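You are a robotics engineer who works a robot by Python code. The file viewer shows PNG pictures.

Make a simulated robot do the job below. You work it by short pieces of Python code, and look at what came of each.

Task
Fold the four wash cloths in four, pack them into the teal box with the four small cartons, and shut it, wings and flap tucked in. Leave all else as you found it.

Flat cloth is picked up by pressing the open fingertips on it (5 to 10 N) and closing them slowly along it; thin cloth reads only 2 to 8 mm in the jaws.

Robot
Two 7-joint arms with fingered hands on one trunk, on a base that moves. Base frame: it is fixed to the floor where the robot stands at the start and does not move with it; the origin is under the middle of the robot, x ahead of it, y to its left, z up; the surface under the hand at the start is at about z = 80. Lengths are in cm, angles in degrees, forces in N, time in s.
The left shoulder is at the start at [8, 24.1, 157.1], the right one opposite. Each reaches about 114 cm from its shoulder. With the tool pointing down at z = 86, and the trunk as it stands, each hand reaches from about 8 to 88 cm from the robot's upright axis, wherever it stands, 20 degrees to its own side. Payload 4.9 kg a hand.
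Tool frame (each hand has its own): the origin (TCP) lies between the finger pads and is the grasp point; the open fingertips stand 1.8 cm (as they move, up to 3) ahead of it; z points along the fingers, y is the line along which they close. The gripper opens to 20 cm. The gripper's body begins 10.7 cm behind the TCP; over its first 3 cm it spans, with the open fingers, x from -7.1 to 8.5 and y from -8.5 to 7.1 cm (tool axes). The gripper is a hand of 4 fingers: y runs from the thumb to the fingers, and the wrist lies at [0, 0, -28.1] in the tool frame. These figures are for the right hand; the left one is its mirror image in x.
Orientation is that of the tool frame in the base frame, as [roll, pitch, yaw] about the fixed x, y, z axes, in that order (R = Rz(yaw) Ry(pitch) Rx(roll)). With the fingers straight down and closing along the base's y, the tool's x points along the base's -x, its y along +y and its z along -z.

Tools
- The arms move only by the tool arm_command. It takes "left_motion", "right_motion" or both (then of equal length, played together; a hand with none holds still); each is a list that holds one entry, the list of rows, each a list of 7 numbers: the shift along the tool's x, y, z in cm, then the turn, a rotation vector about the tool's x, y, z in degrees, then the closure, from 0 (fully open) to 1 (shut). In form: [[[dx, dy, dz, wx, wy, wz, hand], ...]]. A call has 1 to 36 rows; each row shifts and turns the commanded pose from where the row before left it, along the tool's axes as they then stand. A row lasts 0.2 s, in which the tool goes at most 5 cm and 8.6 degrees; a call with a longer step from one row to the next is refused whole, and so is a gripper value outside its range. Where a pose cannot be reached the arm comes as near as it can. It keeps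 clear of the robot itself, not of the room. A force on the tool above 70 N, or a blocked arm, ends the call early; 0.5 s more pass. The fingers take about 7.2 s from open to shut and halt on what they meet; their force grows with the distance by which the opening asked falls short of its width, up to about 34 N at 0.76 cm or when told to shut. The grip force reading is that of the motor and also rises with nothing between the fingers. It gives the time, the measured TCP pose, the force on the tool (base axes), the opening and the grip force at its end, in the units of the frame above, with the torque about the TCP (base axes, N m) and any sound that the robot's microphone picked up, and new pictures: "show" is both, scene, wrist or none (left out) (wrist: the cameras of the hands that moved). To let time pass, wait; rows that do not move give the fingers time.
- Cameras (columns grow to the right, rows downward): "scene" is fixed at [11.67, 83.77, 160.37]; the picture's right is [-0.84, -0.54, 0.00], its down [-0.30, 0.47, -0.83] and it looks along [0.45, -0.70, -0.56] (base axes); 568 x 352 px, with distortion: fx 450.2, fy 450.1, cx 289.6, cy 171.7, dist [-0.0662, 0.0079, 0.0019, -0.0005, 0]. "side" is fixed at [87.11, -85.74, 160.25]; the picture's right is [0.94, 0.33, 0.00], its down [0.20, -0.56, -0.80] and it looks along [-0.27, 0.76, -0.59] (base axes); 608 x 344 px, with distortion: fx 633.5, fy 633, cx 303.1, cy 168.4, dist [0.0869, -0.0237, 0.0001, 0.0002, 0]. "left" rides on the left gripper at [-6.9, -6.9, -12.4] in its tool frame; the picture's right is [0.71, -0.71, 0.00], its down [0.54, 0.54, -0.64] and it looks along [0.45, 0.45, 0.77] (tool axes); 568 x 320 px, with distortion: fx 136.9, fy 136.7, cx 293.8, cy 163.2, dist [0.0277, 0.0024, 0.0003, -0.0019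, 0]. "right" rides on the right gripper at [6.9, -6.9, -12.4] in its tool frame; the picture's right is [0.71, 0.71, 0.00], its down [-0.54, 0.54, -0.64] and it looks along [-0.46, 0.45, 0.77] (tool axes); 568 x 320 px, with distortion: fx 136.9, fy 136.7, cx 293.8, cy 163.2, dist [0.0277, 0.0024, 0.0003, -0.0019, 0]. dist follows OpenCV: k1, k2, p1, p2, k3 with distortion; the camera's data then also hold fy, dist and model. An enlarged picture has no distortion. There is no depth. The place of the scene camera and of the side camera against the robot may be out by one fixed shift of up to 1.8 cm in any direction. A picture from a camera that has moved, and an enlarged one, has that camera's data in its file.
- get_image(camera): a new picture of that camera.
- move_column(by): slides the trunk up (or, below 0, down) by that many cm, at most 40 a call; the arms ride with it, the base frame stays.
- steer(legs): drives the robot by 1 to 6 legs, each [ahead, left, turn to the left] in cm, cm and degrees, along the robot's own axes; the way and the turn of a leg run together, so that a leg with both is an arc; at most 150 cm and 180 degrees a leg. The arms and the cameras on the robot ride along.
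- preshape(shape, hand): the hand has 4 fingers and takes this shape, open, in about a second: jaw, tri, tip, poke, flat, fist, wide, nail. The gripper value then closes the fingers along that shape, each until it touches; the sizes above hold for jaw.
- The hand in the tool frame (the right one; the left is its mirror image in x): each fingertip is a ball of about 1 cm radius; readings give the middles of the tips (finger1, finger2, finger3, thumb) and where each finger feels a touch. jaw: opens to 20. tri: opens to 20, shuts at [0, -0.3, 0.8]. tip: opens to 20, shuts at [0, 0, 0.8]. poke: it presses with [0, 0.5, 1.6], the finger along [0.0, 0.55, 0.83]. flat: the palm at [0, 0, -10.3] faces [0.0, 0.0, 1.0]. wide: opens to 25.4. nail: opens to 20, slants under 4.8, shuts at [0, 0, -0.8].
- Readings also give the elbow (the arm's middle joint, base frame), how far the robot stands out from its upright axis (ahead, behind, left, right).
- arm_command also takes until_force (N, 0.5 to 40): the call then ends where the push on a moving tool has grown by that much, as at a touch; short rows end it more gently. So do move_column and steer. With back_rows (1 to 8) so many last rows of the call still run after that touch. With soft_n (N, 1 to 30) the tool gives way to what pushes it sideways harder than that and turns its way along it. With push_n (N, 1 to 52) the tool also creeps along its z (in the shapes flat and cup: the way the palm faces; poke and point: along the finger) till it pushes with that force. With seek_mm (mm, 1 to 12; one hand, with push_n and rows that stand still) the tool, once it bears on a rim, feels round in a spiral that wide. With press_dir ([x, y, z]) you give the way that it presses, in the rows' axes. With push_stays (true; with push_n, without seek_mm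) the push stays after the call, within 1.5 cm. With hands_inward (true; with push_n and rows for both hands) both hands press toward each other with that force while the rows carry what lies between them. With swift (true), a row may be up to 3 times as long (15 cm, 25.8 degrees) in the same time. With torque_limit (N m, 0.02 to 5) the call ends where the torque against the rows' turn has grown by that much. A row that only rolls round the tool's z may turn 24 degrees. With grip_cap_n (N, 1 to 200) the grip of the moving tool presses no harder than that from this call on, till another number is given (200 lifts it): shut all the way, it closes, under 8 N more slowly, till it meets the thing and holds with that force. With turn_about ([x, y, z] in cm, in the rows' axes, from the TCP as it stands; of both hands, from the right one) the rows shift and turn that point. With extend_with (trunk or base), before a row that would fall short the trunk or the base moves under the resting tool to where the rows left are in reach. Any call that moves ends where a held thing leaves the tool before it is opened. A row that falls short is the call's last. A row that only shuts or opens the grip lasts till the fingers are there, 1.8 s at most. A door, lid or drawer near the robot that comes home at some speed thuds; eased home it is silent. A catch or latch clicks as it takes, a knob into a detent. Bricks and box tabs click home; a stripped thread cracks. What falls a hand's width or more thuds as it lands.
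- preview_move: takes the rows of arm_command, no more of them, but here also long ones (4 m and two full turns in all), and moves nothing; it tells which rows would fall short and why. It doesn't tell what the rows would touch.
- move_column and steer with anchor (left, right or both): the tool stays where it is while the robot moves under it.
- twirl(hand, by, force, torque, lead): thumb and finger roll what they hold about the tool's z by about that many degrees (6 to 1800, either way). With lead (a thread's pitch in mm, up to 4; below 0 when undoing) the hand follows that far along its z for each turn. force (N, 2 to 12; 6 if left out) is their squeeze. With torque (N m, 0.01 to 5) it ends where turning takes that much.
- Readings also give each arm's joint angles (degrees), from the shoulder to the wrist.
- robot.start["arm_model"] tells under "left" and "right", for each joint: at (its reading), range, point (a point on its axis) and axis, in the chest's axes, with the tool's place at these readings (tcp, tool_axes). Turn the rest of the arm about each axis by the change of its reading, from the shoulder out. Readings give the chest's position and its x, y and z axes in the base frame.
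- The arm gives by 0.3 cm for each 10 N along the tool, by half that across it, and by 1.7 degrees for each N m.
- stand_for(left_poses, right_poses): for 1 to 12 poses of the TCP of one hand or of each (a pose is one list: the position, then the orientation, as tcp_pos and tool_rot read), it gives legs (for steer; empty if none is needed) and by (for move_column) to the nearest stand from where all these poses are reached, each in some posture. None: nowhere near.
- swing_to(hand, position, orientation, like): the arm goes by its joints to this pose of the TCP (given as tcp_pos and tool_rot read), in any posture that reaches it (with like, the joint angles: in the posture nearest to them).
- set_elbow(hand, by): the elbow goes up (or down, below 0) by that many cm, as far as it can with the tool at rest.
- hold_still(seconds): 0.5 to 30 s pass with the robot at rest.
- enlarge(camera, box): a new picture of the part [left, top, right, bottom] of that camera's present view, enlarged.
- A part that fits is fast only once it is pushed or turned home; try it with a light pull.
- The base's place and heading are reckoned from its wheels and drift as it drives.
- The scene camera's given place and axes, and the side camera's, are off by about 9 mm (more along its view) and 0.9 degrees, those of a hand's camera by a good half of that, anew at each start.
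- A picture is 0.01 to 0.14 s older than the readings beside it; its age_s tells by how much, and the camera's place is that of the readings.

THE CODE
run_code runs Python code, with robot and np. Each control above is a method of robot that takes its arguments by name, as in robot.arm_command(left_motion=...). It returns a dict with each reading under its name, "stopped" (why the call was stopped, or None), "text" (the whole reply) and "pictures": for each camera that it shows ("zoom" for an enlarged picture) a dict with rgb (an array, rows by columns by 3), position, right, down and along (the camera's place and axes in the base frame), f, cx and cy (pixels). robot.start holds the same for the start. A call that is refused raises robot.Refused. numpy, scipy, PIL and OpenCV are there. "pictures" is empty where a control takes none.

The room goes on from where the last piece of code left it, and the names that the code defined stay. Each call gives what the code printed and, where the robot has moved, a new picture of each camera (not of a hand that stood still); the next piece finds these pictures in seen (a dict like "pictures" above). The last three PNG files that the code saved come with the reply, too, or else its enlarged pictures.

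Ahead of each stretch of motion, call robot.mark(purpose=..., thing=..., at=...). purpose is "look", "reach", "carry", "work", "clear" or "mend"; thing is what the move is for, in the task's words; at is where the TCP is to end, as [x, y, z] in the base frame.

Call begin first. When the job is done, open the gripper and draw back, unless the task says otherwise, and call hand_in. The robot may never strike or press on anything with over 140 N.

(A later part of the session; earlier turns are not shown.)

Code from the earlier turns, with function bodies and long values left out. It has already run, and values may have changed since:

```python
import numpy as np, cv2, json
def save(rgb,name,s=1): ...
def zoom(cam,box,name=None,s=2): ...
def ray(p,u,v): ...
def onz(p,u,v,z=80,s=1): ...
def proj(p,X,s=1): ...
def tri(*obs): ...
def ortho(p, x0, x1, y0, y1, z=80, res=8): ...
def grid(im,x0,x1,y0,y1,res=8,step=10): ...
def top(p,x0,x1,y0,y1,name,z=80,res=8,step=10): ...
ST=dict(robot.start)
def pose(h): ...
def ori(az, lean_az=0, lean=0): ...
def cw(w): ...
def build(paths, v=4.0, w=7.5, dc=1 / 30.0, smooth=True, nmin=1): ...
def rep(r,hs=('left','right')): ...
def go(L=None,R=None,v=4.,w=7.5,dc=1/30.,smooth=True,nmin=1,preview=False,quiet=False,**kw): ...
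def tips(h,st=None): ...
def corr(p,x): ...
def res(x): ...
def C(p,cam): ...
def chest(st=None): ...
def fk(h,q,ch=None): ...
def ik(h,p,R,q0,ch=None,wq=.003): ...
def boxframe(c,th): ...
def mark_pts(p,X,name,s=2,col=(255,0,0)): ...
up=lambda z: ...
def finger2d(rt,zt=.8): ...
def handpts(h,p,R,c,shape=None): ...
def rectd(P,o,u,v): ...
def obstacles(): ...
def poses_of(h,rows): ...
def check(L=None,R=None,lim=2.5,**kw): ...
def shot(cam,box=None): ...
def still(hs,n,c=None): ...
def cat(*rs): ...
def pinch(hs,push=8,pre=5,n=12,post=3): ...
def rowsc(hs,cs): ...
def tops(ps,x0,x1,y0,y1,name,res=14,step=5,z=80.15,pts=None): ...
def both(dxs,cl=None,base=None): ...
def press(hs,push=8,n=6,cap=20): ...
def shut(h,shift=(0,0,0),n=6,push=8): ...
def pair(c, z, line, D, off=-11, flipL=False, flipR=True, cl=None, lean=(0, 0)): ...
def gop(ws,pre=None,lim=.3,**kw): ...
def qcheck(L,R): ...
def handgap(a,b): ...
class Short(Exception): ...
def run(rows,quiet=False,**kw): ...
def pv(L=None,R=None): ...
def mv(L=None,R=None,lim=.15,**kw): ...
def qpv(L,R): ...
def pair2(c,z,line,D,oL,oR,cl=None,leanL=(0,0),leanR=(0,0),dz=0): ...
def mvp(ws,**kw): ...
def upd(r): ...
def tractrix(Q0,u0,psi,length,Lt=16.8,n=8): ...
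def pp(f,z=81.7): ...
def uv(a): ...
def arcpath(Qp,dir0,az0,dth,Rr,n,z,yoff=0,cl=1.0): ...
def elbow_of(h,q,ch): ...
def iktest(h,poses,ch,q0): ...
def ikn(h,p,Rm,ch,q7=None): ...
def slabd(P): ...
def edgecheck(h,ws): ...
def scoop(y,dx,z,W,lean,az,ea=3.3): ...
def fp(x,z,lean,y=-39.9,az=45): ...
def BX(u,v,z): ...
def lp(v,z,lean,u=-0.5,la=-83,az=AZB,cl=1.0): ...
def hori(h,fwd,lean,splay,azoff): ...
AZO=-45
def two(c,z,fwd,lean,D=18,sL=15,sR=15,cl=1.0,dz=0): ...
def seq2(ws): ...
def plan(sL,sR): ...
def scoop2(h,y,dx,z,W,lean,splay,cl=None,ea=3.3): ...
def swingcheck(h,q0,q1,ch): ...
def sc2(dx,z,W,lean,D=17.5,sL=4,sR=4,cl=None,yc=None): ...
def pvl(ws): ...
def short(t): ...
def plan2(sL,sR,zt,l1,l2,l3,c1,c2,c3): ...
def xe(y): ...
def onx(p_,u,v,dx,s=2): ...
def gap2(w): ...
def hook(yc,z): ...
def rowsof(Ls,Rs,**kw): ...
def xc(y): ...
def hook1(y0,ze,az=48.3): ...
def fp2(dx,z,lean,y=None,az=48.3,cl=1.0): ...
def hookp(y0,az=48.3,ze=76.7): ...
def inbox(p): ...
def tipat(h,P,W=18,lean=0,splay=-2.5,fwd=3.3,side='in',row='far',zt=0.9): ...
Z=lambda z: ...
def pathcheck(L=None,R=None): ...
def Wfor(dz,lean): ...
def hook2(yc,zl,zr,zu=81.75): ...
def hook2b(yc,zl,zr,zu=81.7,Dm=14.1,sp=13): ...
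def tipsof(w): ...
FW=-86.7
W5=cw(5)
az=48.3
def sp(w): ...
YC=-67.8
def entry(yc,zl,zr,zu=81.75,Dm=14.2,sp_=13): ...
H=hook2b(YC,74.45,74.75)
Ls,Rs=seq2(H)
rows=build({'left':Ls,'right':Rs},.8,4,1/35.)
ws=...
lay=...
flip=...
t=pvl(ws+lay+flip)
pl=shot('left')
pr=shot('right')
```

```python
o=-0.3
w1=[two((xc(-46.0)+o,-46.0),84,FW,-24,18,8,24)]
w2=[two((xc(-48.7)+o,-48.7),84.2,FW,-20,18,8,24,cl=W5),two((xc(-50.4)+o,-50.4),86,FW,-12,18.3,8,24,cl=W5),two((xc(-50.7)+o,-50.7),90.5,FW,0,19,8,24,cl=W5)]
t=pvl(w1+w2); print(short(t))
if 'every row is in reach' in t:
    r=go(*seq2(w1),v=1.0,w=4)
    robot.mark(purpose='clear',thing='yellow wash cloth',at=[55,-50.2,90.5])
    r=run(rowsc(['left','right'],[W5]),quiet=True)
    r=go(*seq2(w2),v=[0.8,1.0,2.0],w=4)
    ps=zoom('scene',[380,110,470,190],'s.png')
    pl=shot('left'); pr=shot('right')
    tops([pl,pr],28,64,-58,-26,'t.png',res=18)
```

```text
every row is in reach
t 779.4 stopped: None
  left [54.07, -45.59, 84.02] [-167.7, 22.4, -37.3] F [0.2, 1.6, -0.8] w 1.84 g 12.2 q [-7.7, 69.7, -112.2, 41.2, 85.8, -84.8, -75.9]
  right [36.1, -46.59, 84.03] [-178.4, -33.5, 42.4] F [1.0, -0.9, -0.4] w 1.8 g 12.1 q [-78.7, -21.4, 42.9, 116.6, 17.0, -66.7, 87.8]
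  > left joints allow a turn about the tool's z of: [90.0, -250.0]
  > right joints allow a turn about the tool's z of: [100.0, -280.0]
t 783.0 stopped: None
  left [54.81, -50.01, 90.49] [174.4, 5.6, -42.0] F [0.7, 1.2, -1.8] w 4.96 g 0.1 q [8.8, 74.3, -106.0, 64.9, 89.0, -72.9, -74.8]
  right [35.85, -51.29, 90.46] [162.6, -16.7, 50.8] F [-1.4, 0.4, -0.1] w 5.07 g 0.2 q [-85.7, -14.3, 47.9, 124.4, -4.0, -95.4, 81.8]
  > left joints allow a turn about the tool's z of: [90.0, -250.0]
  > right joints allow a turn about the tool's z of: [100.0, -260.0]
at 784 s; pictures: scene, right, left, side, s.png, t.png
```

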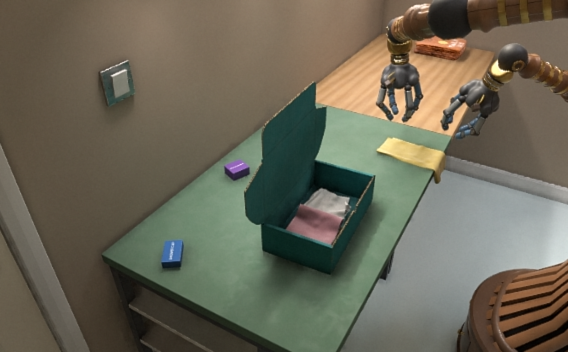

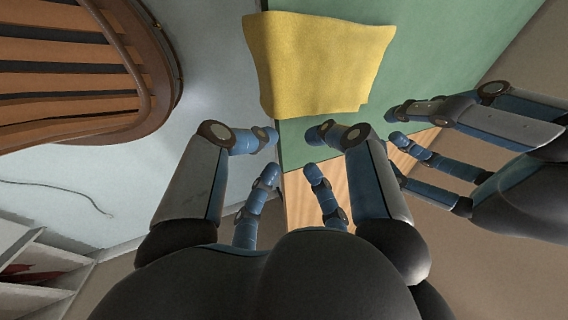

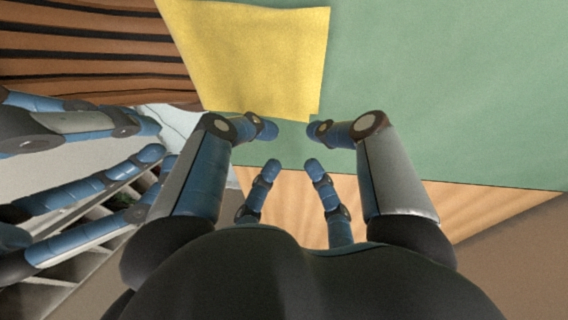

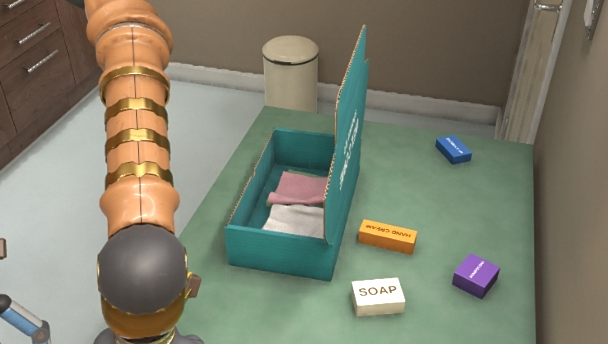

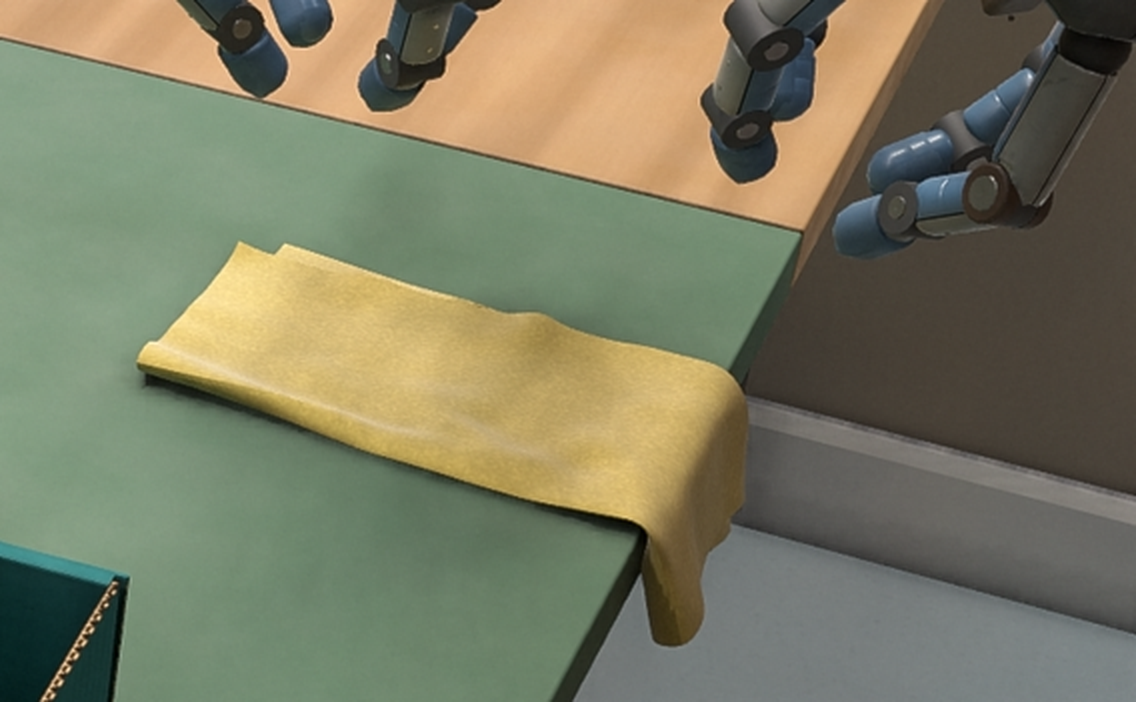

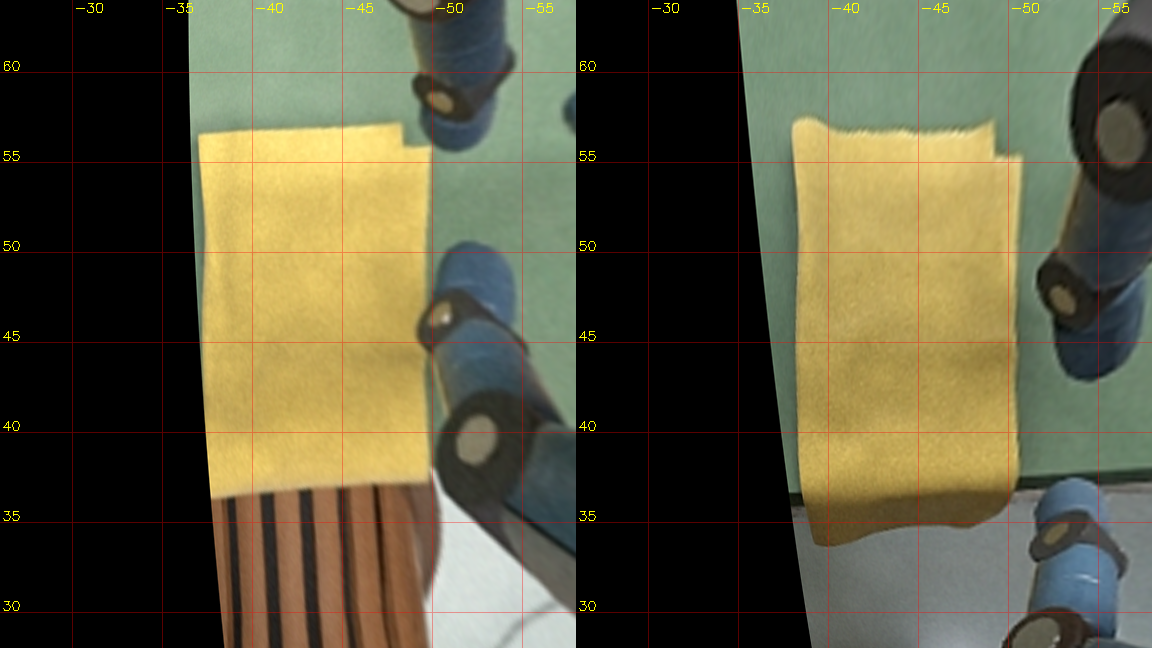

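```python
y0=-43.8
pre=scoop(y0,-5.5,74.0,10.3,74,48.3)
L=[(np.array([50,-47.5,94.]),ori(-80,3.3,5),cw(6)),(np.array([41,-45.,94.]),ori(-20,3.3,18),cw(7.5)),(np.array([32,-44,89.]),ori(30,3.3,42),cw(9)),(np.array([29,-44.2,82.]),ori(48.3,3.3,64),cw(10)),pre]
R=[(np.array([35,-63,94.]),hori('right',-60,5,20,AZO),cw(6)),(np.array([35,-74,97.]),hori('right',-40,8,12,AZO),cw(7)),(np.array([35,-79,98.]),hori('right',-25,10,8,AZO),cw(8)),(np.array([35,-80,98.]),hori('right',-20,10,6,AZO),cw(9)),(np.array([35,-80,98.]),hori('right',-20,10,6,AZO),cw(9))]
pc=pathcheck(L,R); print({k:(min(v),int(np.argmin(v)),len(v)) for k,v in pc.items()})
t=pvl(list(zip(L,R))); print(short(t))
ext=hook1(y0,75.4)+[fp2(-2.6,86,58),fp2(-9.7,91.8,35),fp2(-2.9,91.2,10),fp2(4.3,83.9,-26)]
print(short(pvl(list(zip(L+ext,R+[R[-1]]*len(ext))))))
if 'every row' in t:
    robot.mark(purpose='reach',thing='yellow wash cloth, overhanging end',at=[round(float(a),1) for a in pre[0]])
    r=go(L,R,v=[3,3,3,3,2],w=7.5)
    print(ST['left_elbow'],ST['right_elbow'])
    ps=zoom('scene',[380,125,480,195],'s.png')
    pl=zoom('left',[150,60,440,240],'l.png')
```

```text
{'left': (2.8, 53, 54), 'right': (8.6, 0, 54), 'gap': (5.2, 7, 54)}
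every row is in reach
every row is in reach
t 790.2 stopped: None
  left [32.16, -44.22, 78.31] [112.0, 43.2, 108.7] F [4.2, 2.1, 1.5] w 10.17 g 0.0 q [40.7, 31.6, -144.7, 90.1, -51.0, -94.0, 163.0]
  right [35.12, -79.99, 98.06] [168.5, 3.1, 115.4] F [0.8, -0.1, -0.2] w 8.91 g 0.1 q [-87.4, -49.7, 74.6, 130.6, 44.0, -94.9, 11.8]
  > left joints allow a turn about the tool's z of: [360.0, -10.0]
  > right joints allow a turn about the tool's z of: [190.0, -190.0]
[9.3, -10.2, 107.2] [-4.5, -103.6, 117.3]
at 790 s; pictures: scene, right, left, side, s.png, l.png
```

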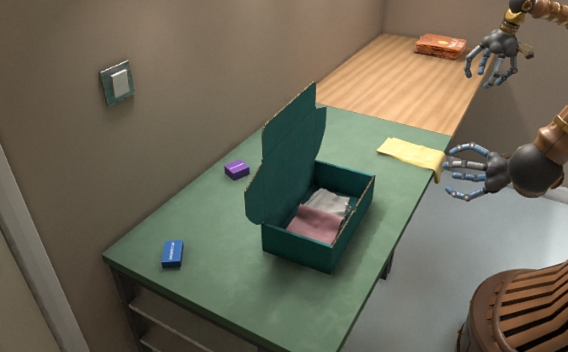

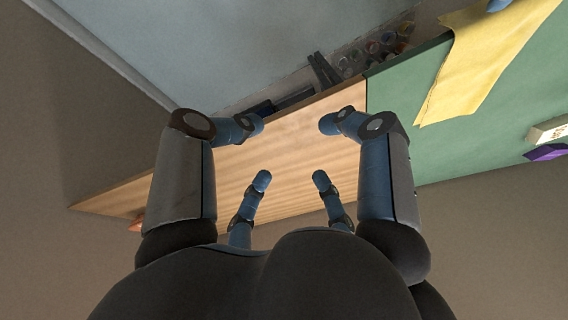

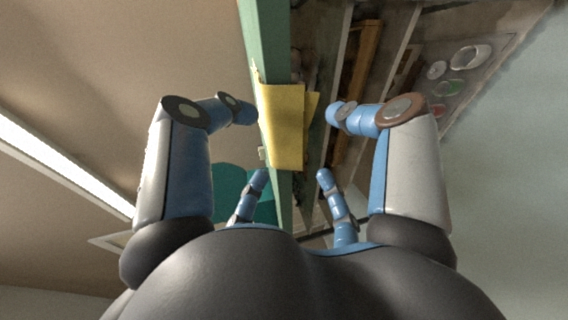

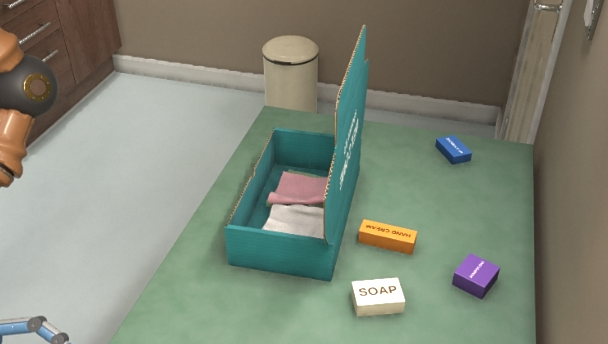

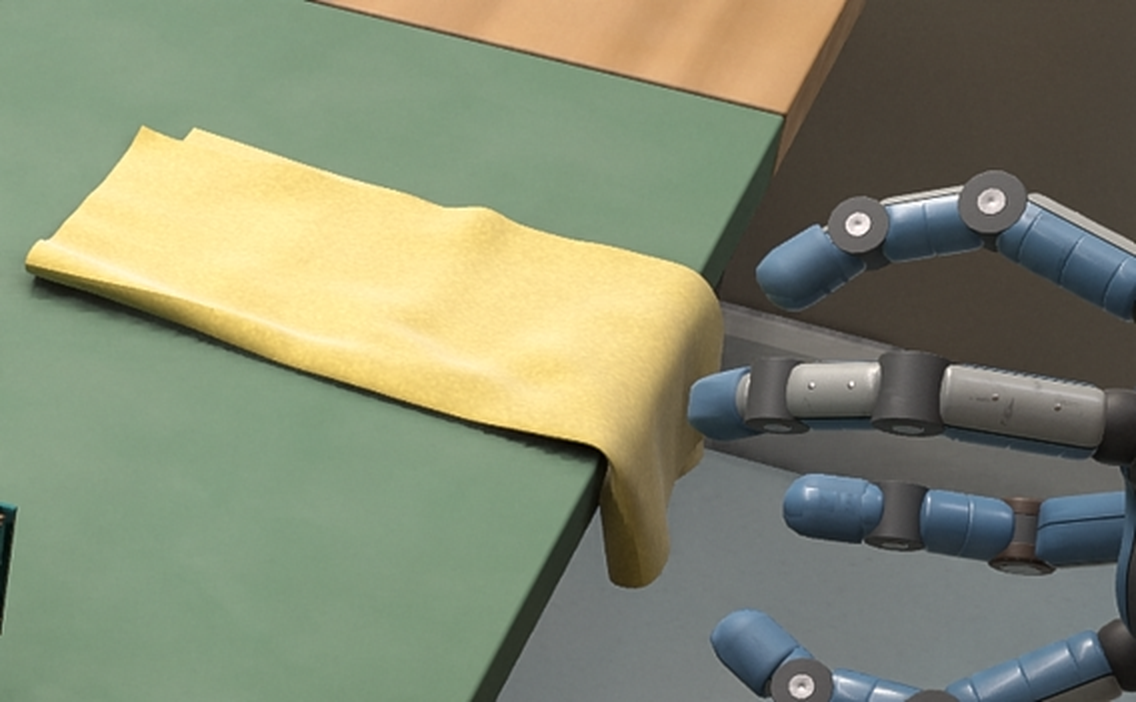

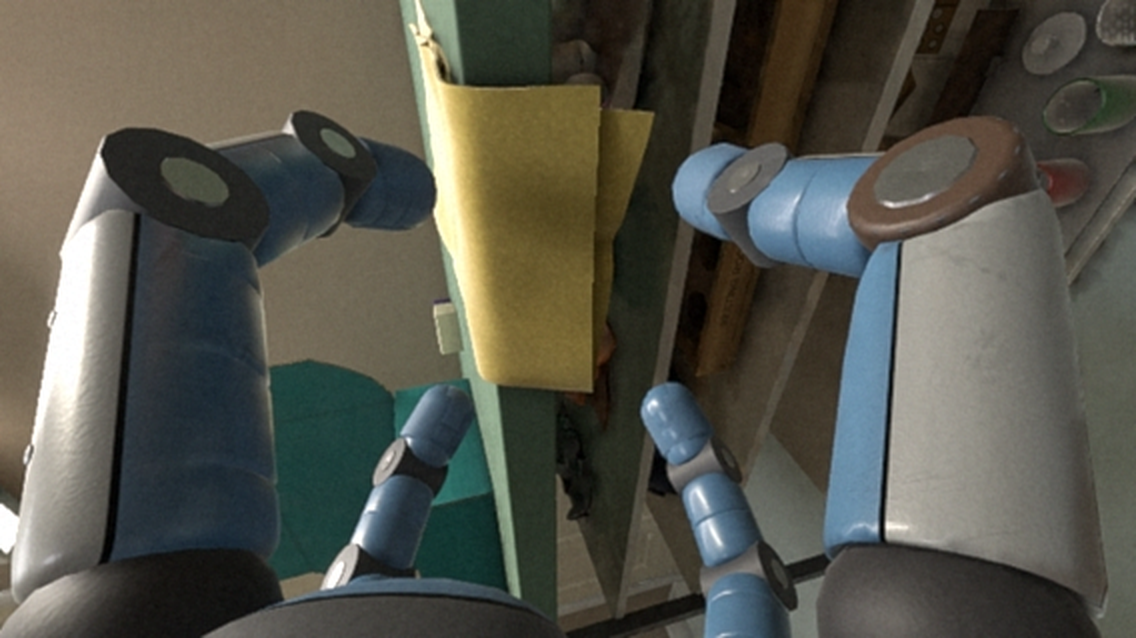

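```python
for nm,u,v in (('inner R',655,112),('outer R',601,86),('inner mid',613,240),('outer mid',595,240),('fold',593,392),('edge bot',552,40)):
    print(nm,[np.round(onx(pl,u,v,dx),1) for dx in(0,-0.6,-1.2)])
y0=-44.0
H1=[scoop(y0,-3,72.6,11.0,80,az),scoop(y0,1.6,72.7,11.0,80,az),scoop(y0,1.6,74.7,9.0,80,az),scoop(y0,-0.3,75.5,8.4,80,az),scoop(y0,-1.5,76.2,7.9,80,az),scoop(y0,-1.5,78,6.8,78,az),scoop(y0,-1.45,79.9,5,75,az),scoop(y0,-1.2,81.2,3.2,70,az)]
print([e[0] for e in edgecheck('left',H1)], pv(H1))
```

```text
inner R [array([ 37.6, -49.4,  73.6]), array([ 37. , -49.6,  73.9]), array([ 36.4, -49.8,  74.2])]
outer R [array([ 37.6, -50.3,  75.6]), array([ 37. , -50.5,  75.8]), array([ 36.5, -50.6,  76.1])]
inner mid [array([ 37.3, -44.8,  74.8]), array([ 36.7, -45.2,  75. ]), array([ 36.2, -45.5,  75.3])]
outer mid [array([ 37.3, -44.9,  75.5]), array([ 36.7, -45.3,  75.8]), array([ 36.2, -45.6,  76. ])]
fold [array([ 36.8, -36.6,  75.2]), array([ 36.3, -37.3,  75.4]), array([ 35.7, -37.9,  75.7])]
edge bot [array([ 37.7, -51.6,  77.3]), array([ 37.1, -51.7,  77.4]), array([ 36.5, -51.8,  77.6])]
[1.1, 0.7, 1.1, 0.3, 0.6, 0.4, 0.4, 0.6] True
at 790 s; pictures: scene, side
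```

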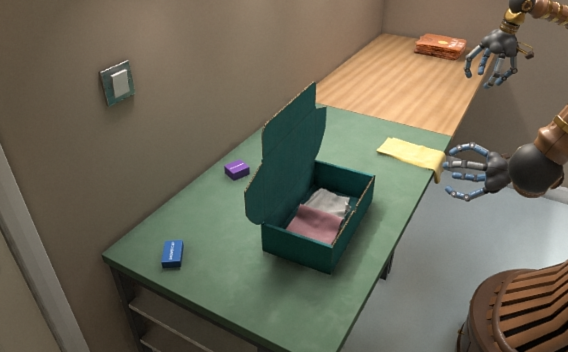

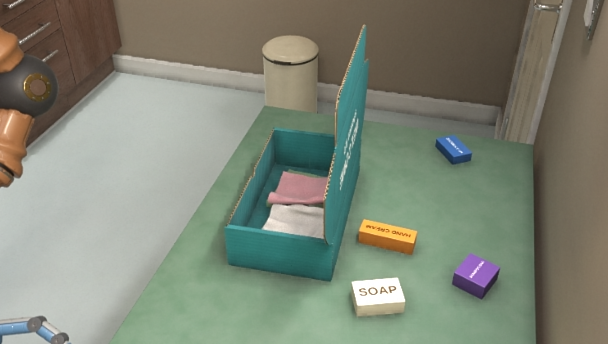

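```python
H1=[scoop(y0,-3.5,72.3,11.8,80,az),scoop(y0,1.6,72.4,11.8,80,az),scoop(y0,1.7,73.0,10.8,80,az),scoop(y0,1.6,74.8,8.9,80,az),scoop(y0,-0.3,75.5,8.4,80,az),scoop(y0,-1.5,76.2,7.9,80,az),scoop(y0,-1.5,78,6.8,78,az),scoop(y0,-1.45,79.9,5,75,az),scoop(y0,-1.2,81.2,3.2,70,az)]
print([e[0] for e in edgecheck('left',H1)]); ok=pv(H1); print(ok)
if ok:
    r=go(H1[:4],v=[1.2,1.2,0.6,0.6],w=4,dc=1/36.)
    pl=zoom('left',[150,60,440,240],'l.png'); ps=zoom('scene',[400,135,480,195],'s.png')
```

```text
[1.6, 1.0, 0.9, 1.0, 0.3, 0.6, 0.4, 0.4, 0.6]
True
t 793.3 stopped: None
  left [38.75, -43.9, 78.78] [103.9, 43.9, 103.3] F [4.4, 2.7, -1.4] w 8.7 g 0.0 q [37.4, 31.4, -137.4, 82.6, -55.0, -89.7, 164.7]
  > left joints allow a turn about the tool's z of: [360.0, -10.0]
at 794 s; pictures: scene, left, side, l.png, s.png
```

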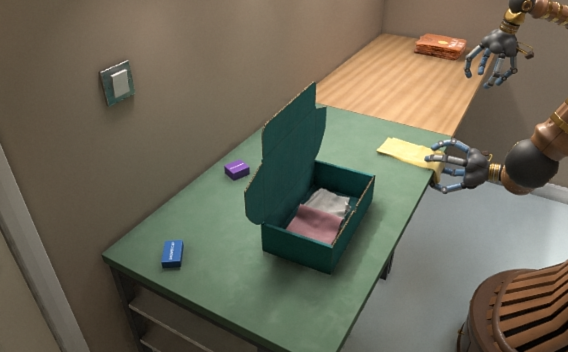

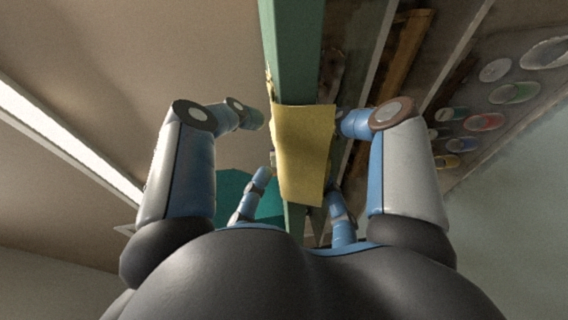

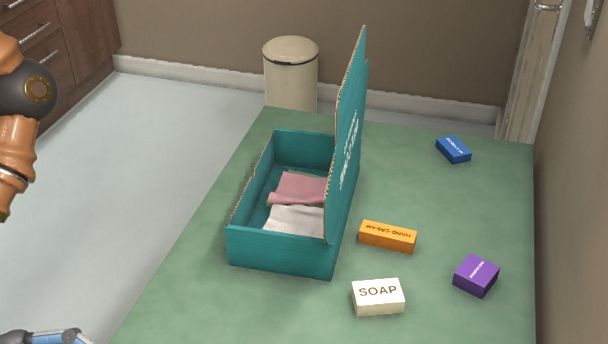

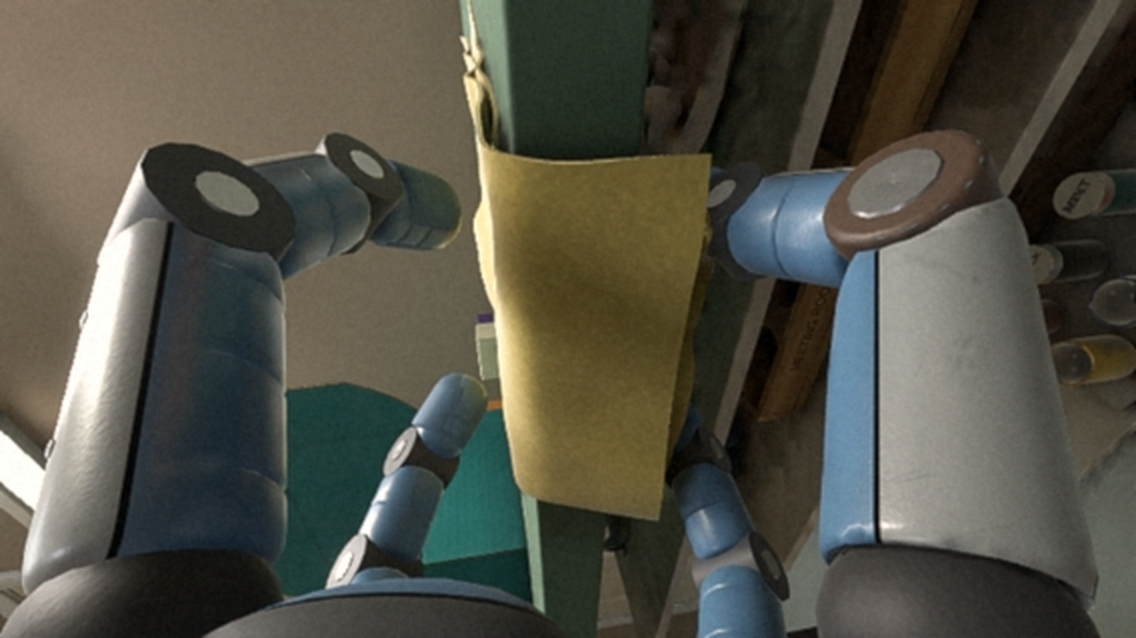

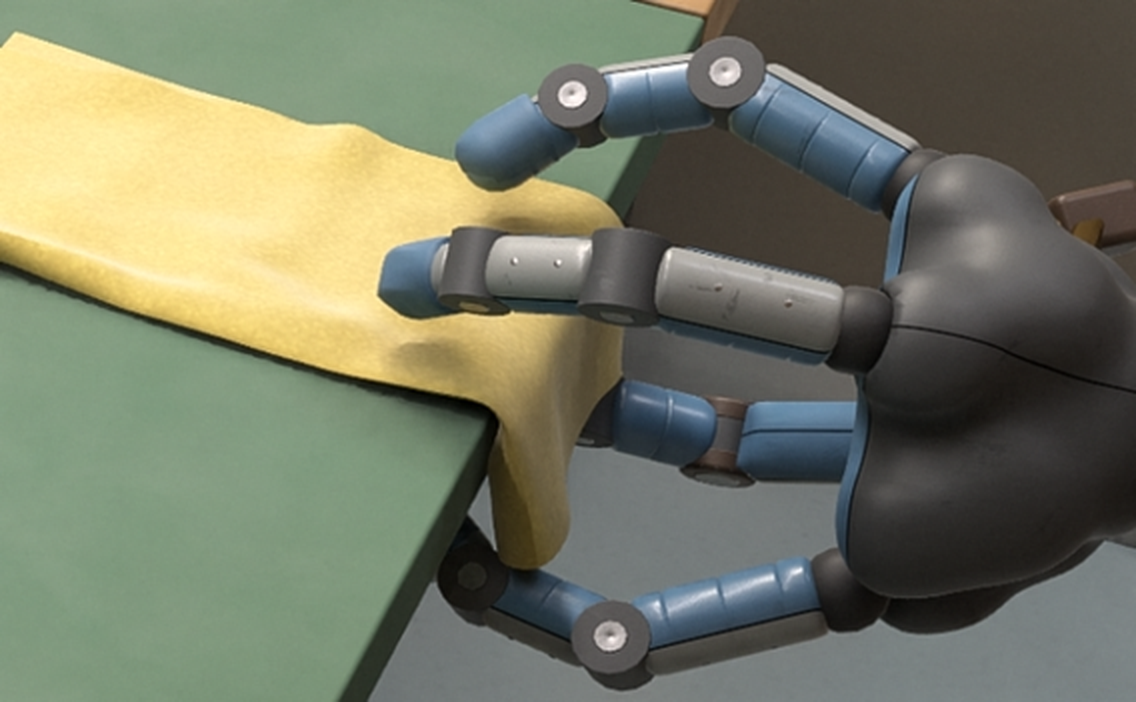

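```python
pr=shot('right'); u,v=proj(pr,[37.5,-49,76])[0]; print(u,v)
pr=zoom('right',[int(u-45),max(0,int(v-28)),int(u+45),max(0,int(v-28))+56],'r.png')
pl=zoom('left',[300,85,380,150],'l.png')
```

```text
448.4633247844834 25.126364001947735
at 794 s; pictures: r.png, l.png
```

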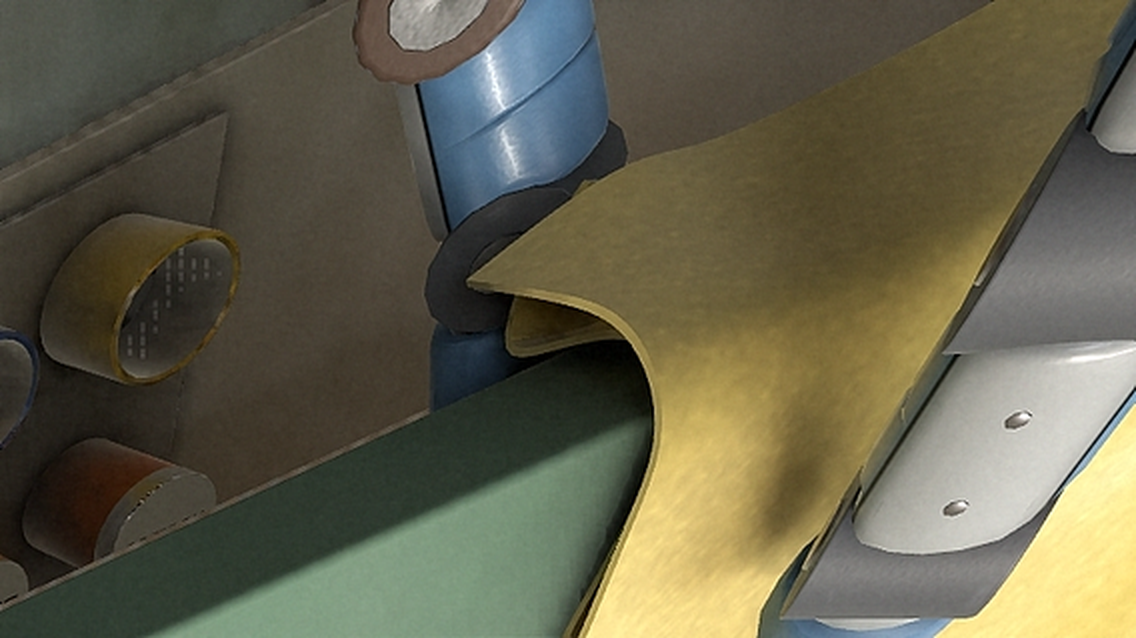

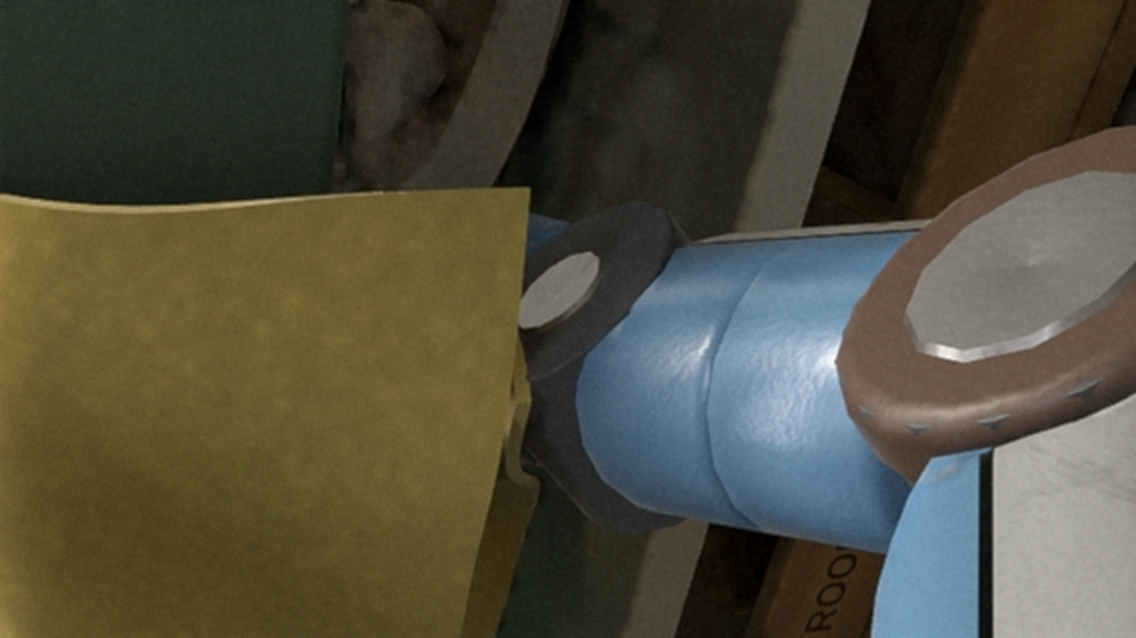

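```python
f1=scoop(y0,-1.0,82.0,0.9,68,az); f1=(f1[0],f1[1],1.0)
rows=build({'left':H1[4:]+[f1]},.8,4,1/35.)
rows['left']+=[[0,0,0,0,0,0,1.0]]*8
r=run(rows,grip_cap_n=14)
pl=zoom('left',[200,70,410,220],'l.png'); ps=zoom('scene',[380,120,480,190],'s.png')
```

```text
t 799.0 stopped: None
  left [35.88, -44.09, 83.18] [119.9, 41.2, 113.9] F [5.3, 2.4, -1.0] w 2.24 g 14.6 q [43.1, 37.0, -140.2, 101.8, -42.9, -91.5, 154.2]
  > left joints allow a turn about the tool's z of: [360.0, -30.0]
at 799 s; pictures: scene, left, side, l.png, s.png
```

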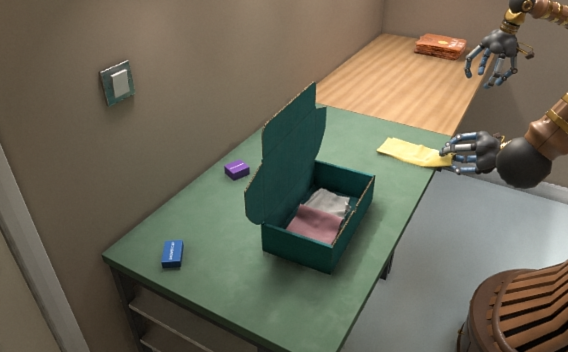

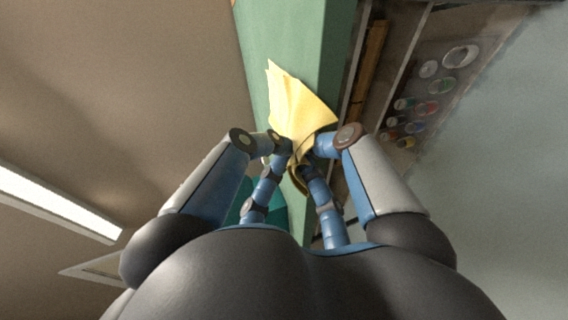

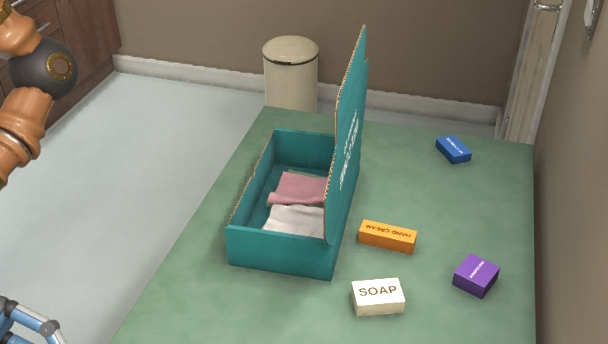

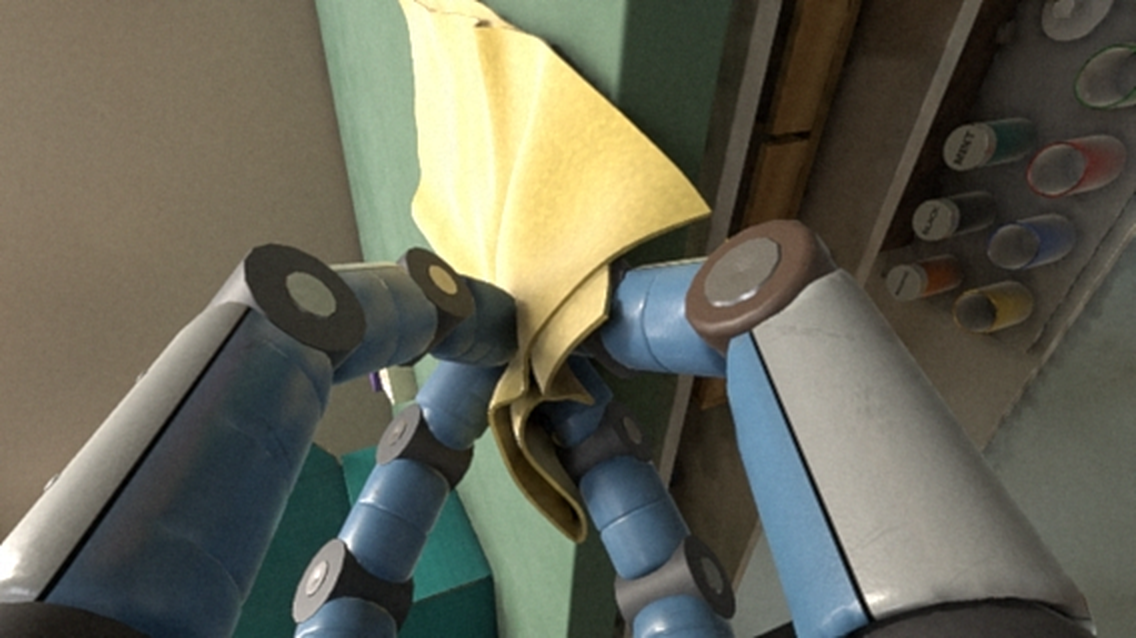

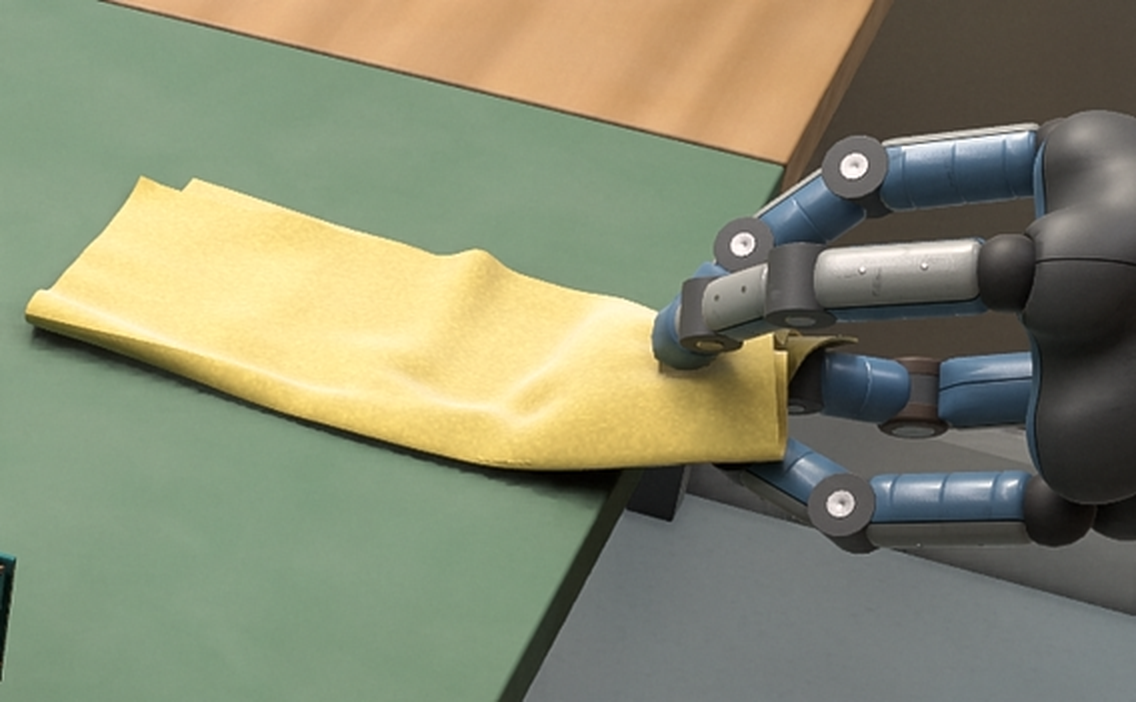

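```python
robot.mark(purpose='work',thing='yellow wash cloth: second fold',at=[round(float(a),1) for a in fp2(4.3,83.9,-26)[0]])
L=[fp2(-2.6,86,58),fp2(-4.6,89.5,45),fp2(-6.5,91.6,37),fp2(-9.7,91.8,35)]
ok=pv(L); print(ok)
if ok:
    r=go(L,v=1.2,w=4)
    ps=zoom('scene',[390,115,500,195],'s.png'); pl=shot('left'); pr=shot('right')
    tops([C(ps,'scene'),pl,pr],26,56,-56,-34,'t.png',res=18,z=80.4)
```

```text
True
t 801.9 stopped: None
  left [27.55, -44.54, 91.8] [153.4, 23.6, 132.4] F [3.6, 0.6, -1.1] w 2.24 g 14.3 q [50.7, 37.5, -129.9, 129.8, -7.5, -102.8, 131.8]
  > left joints allow a turn about the tool's z of: [360.0, -60.0]
at 802 s; pictures: scene, left, side, s.png, t.png
```

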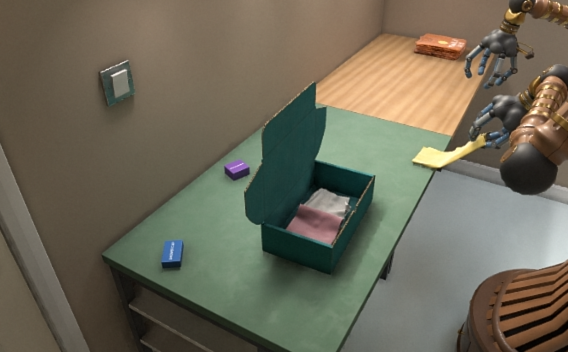

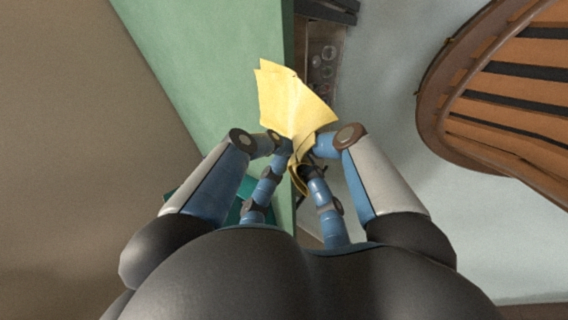

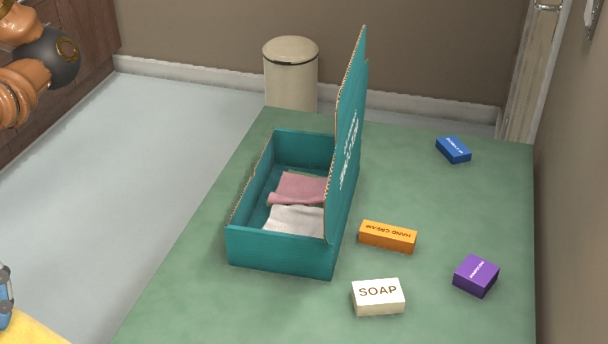

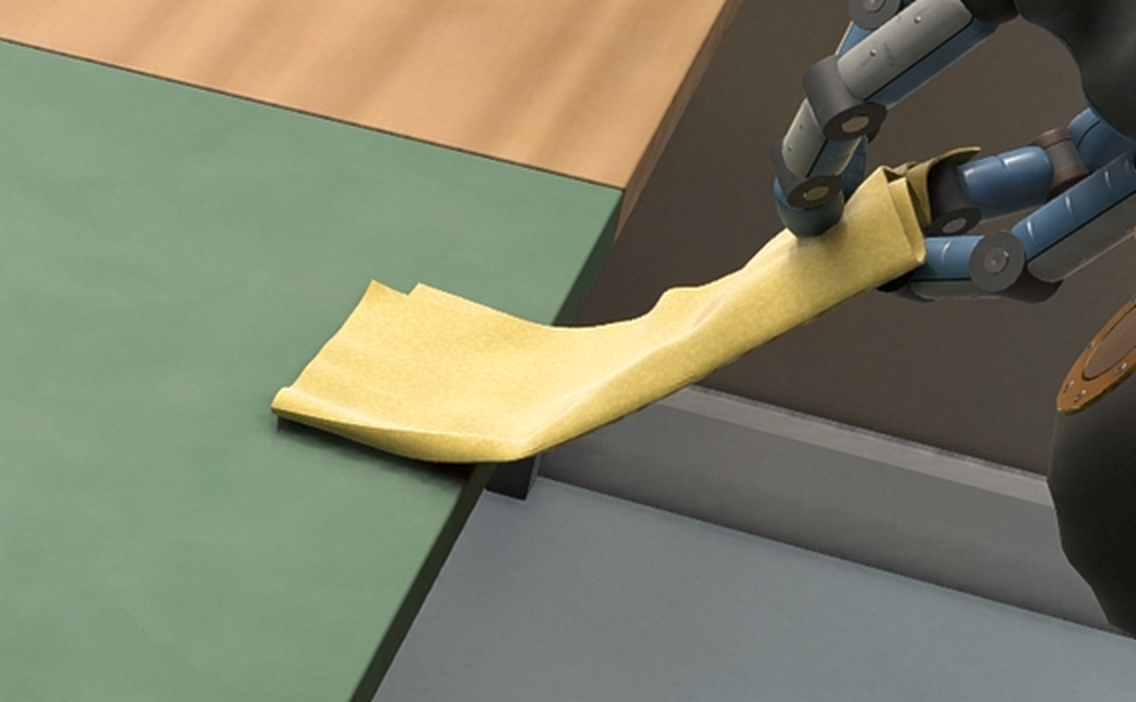

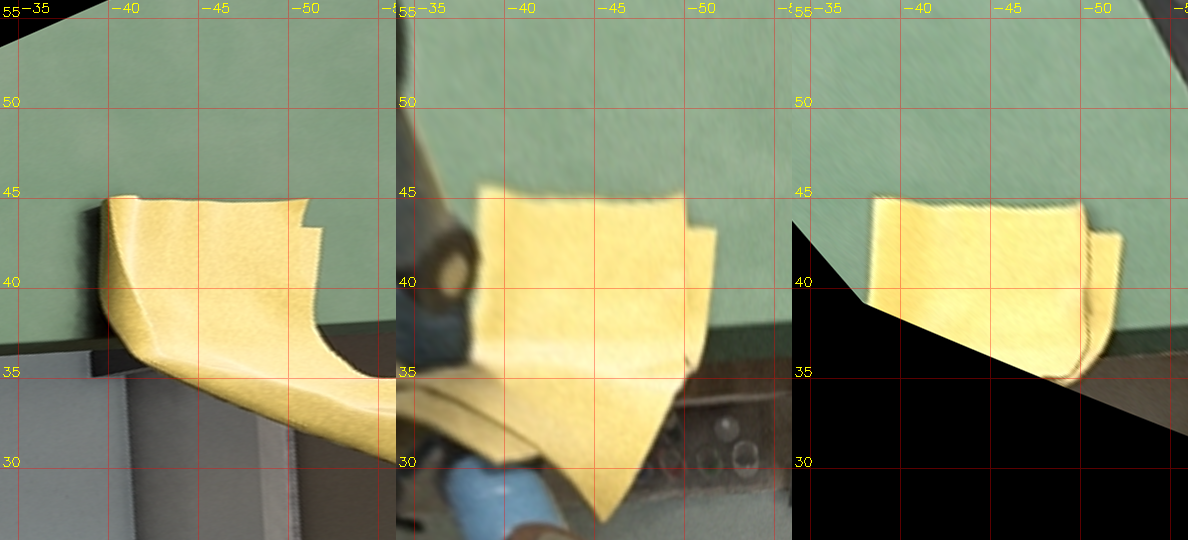

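```python
yy=-44.8
L=[fp2(-6.2,92,22,y=-44.4),fp2(-3.0,91.2,10,y=yy),fp2(0.0,89.5,-3,y=yy),fp2(2.3,87,-15,y=yy),fp2(4.0,83.9,-26,y=yy)]
L2=[fp2(6.5,84,-22,y=yy,cl=W5),fp2(8.2,85.5,-12,y=yy,cl=W5),fp2(7.8,89,2,y=yy,cl=W5)]
ok=pv(L+L2); print(ok)
if ok:
    r=go(L,v=1.2,w=4)
    ps=zoom('scene',[390,115,490,195],'s.png'); pl=zoom('left',[200,70,410,220],'l.png')
```

```text
True
t 805.8 stopped: None
  left [41.34, -44.67, 83.91] [-160.8, -17.8, 135.1] F [0.9, 0.2, -0.5] w 2.24 g 13.8 q [17.1, 40.9, -69.9, 71.0, 57.8, -104.7, 95.3]
  > left joints allow a turn about the tool's z of: [270.0, -80.0]
at 806 s; pictures: scene, left, side, s.png, l.png
```

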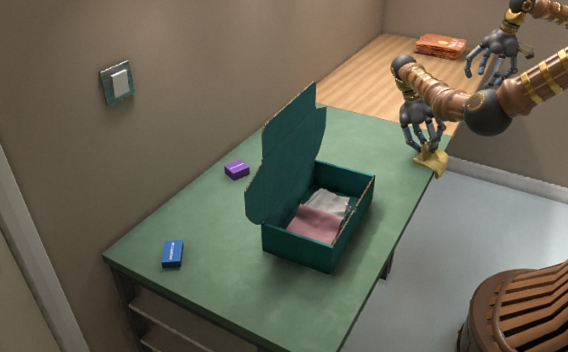

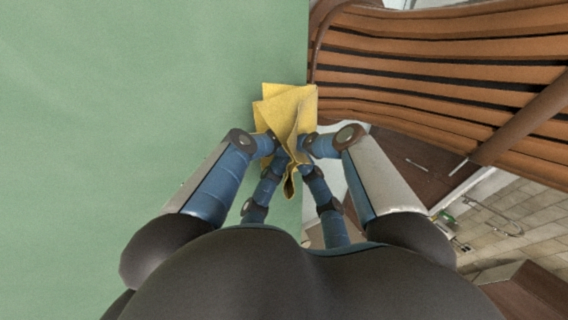

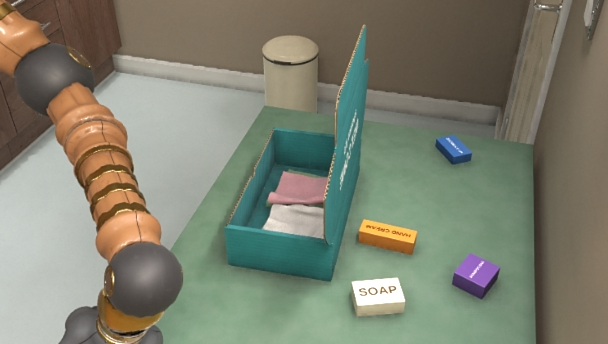

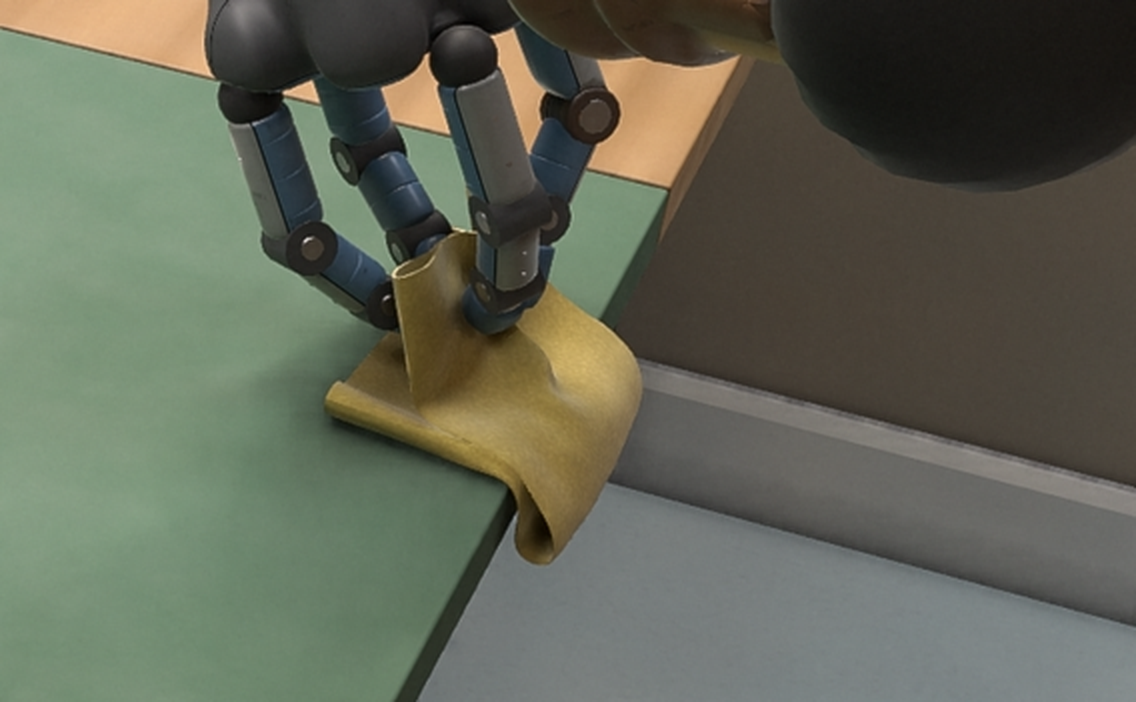

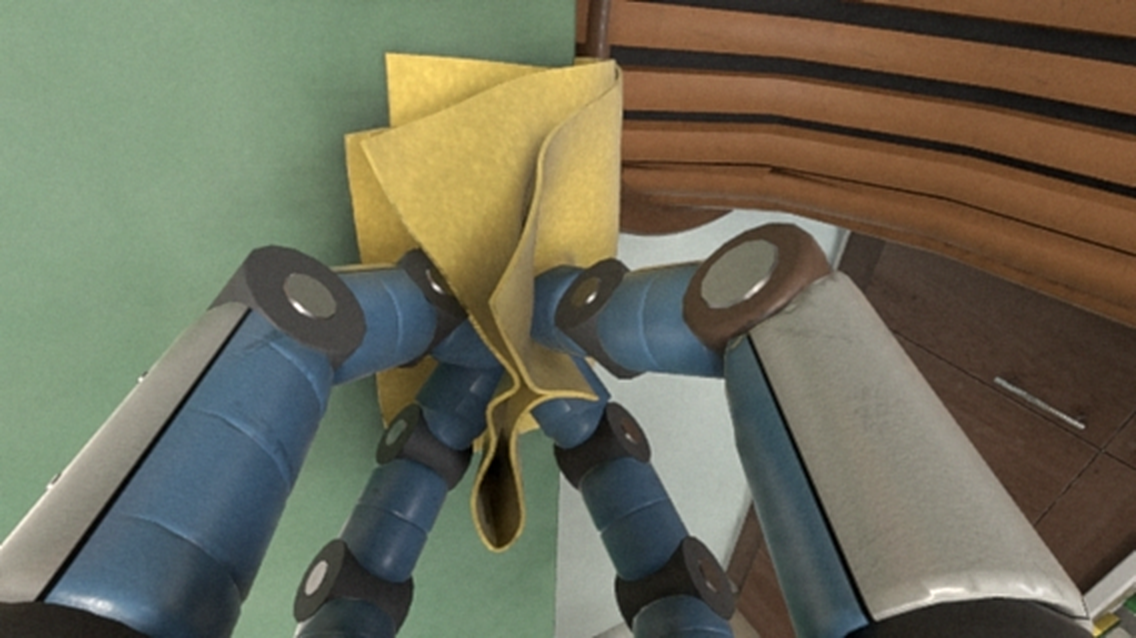

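```python
robot.mark(purpose='clear',thing='yellow wash cloth',at=[45.2,-44.4,89])
r=run(rowsc(['left'],[W5]),quiet=True)
r=go(L2,v=[0.8,1.0,2.0],w=4)
ps=zoom('scene',[400,130,480,195],'s.png'); pl=shot('left'); pr=shot('right'); zoom('left',[260,50,400,170],'l.png')
tops([C(ps,'scene'),pl,pr],26,56,-56,-34,'t.png',res=18,z=80.8)
```

```text
t 809.7 stopped: None
  left [45.08, -44.32, 88.93] [178.6, 1.3, 138.3] F [0.6, 0.3, -1.2] w 4.96 g 0.0 q [29.2, 38.8, -80.5, 96.3, 37.1, -99.8, 104.8]
  > left joints allow a turn about the tool's z of: [300.0, -80.0]
at 810 s; pictures: scene, left, side, s.png, l.png, t.png
```

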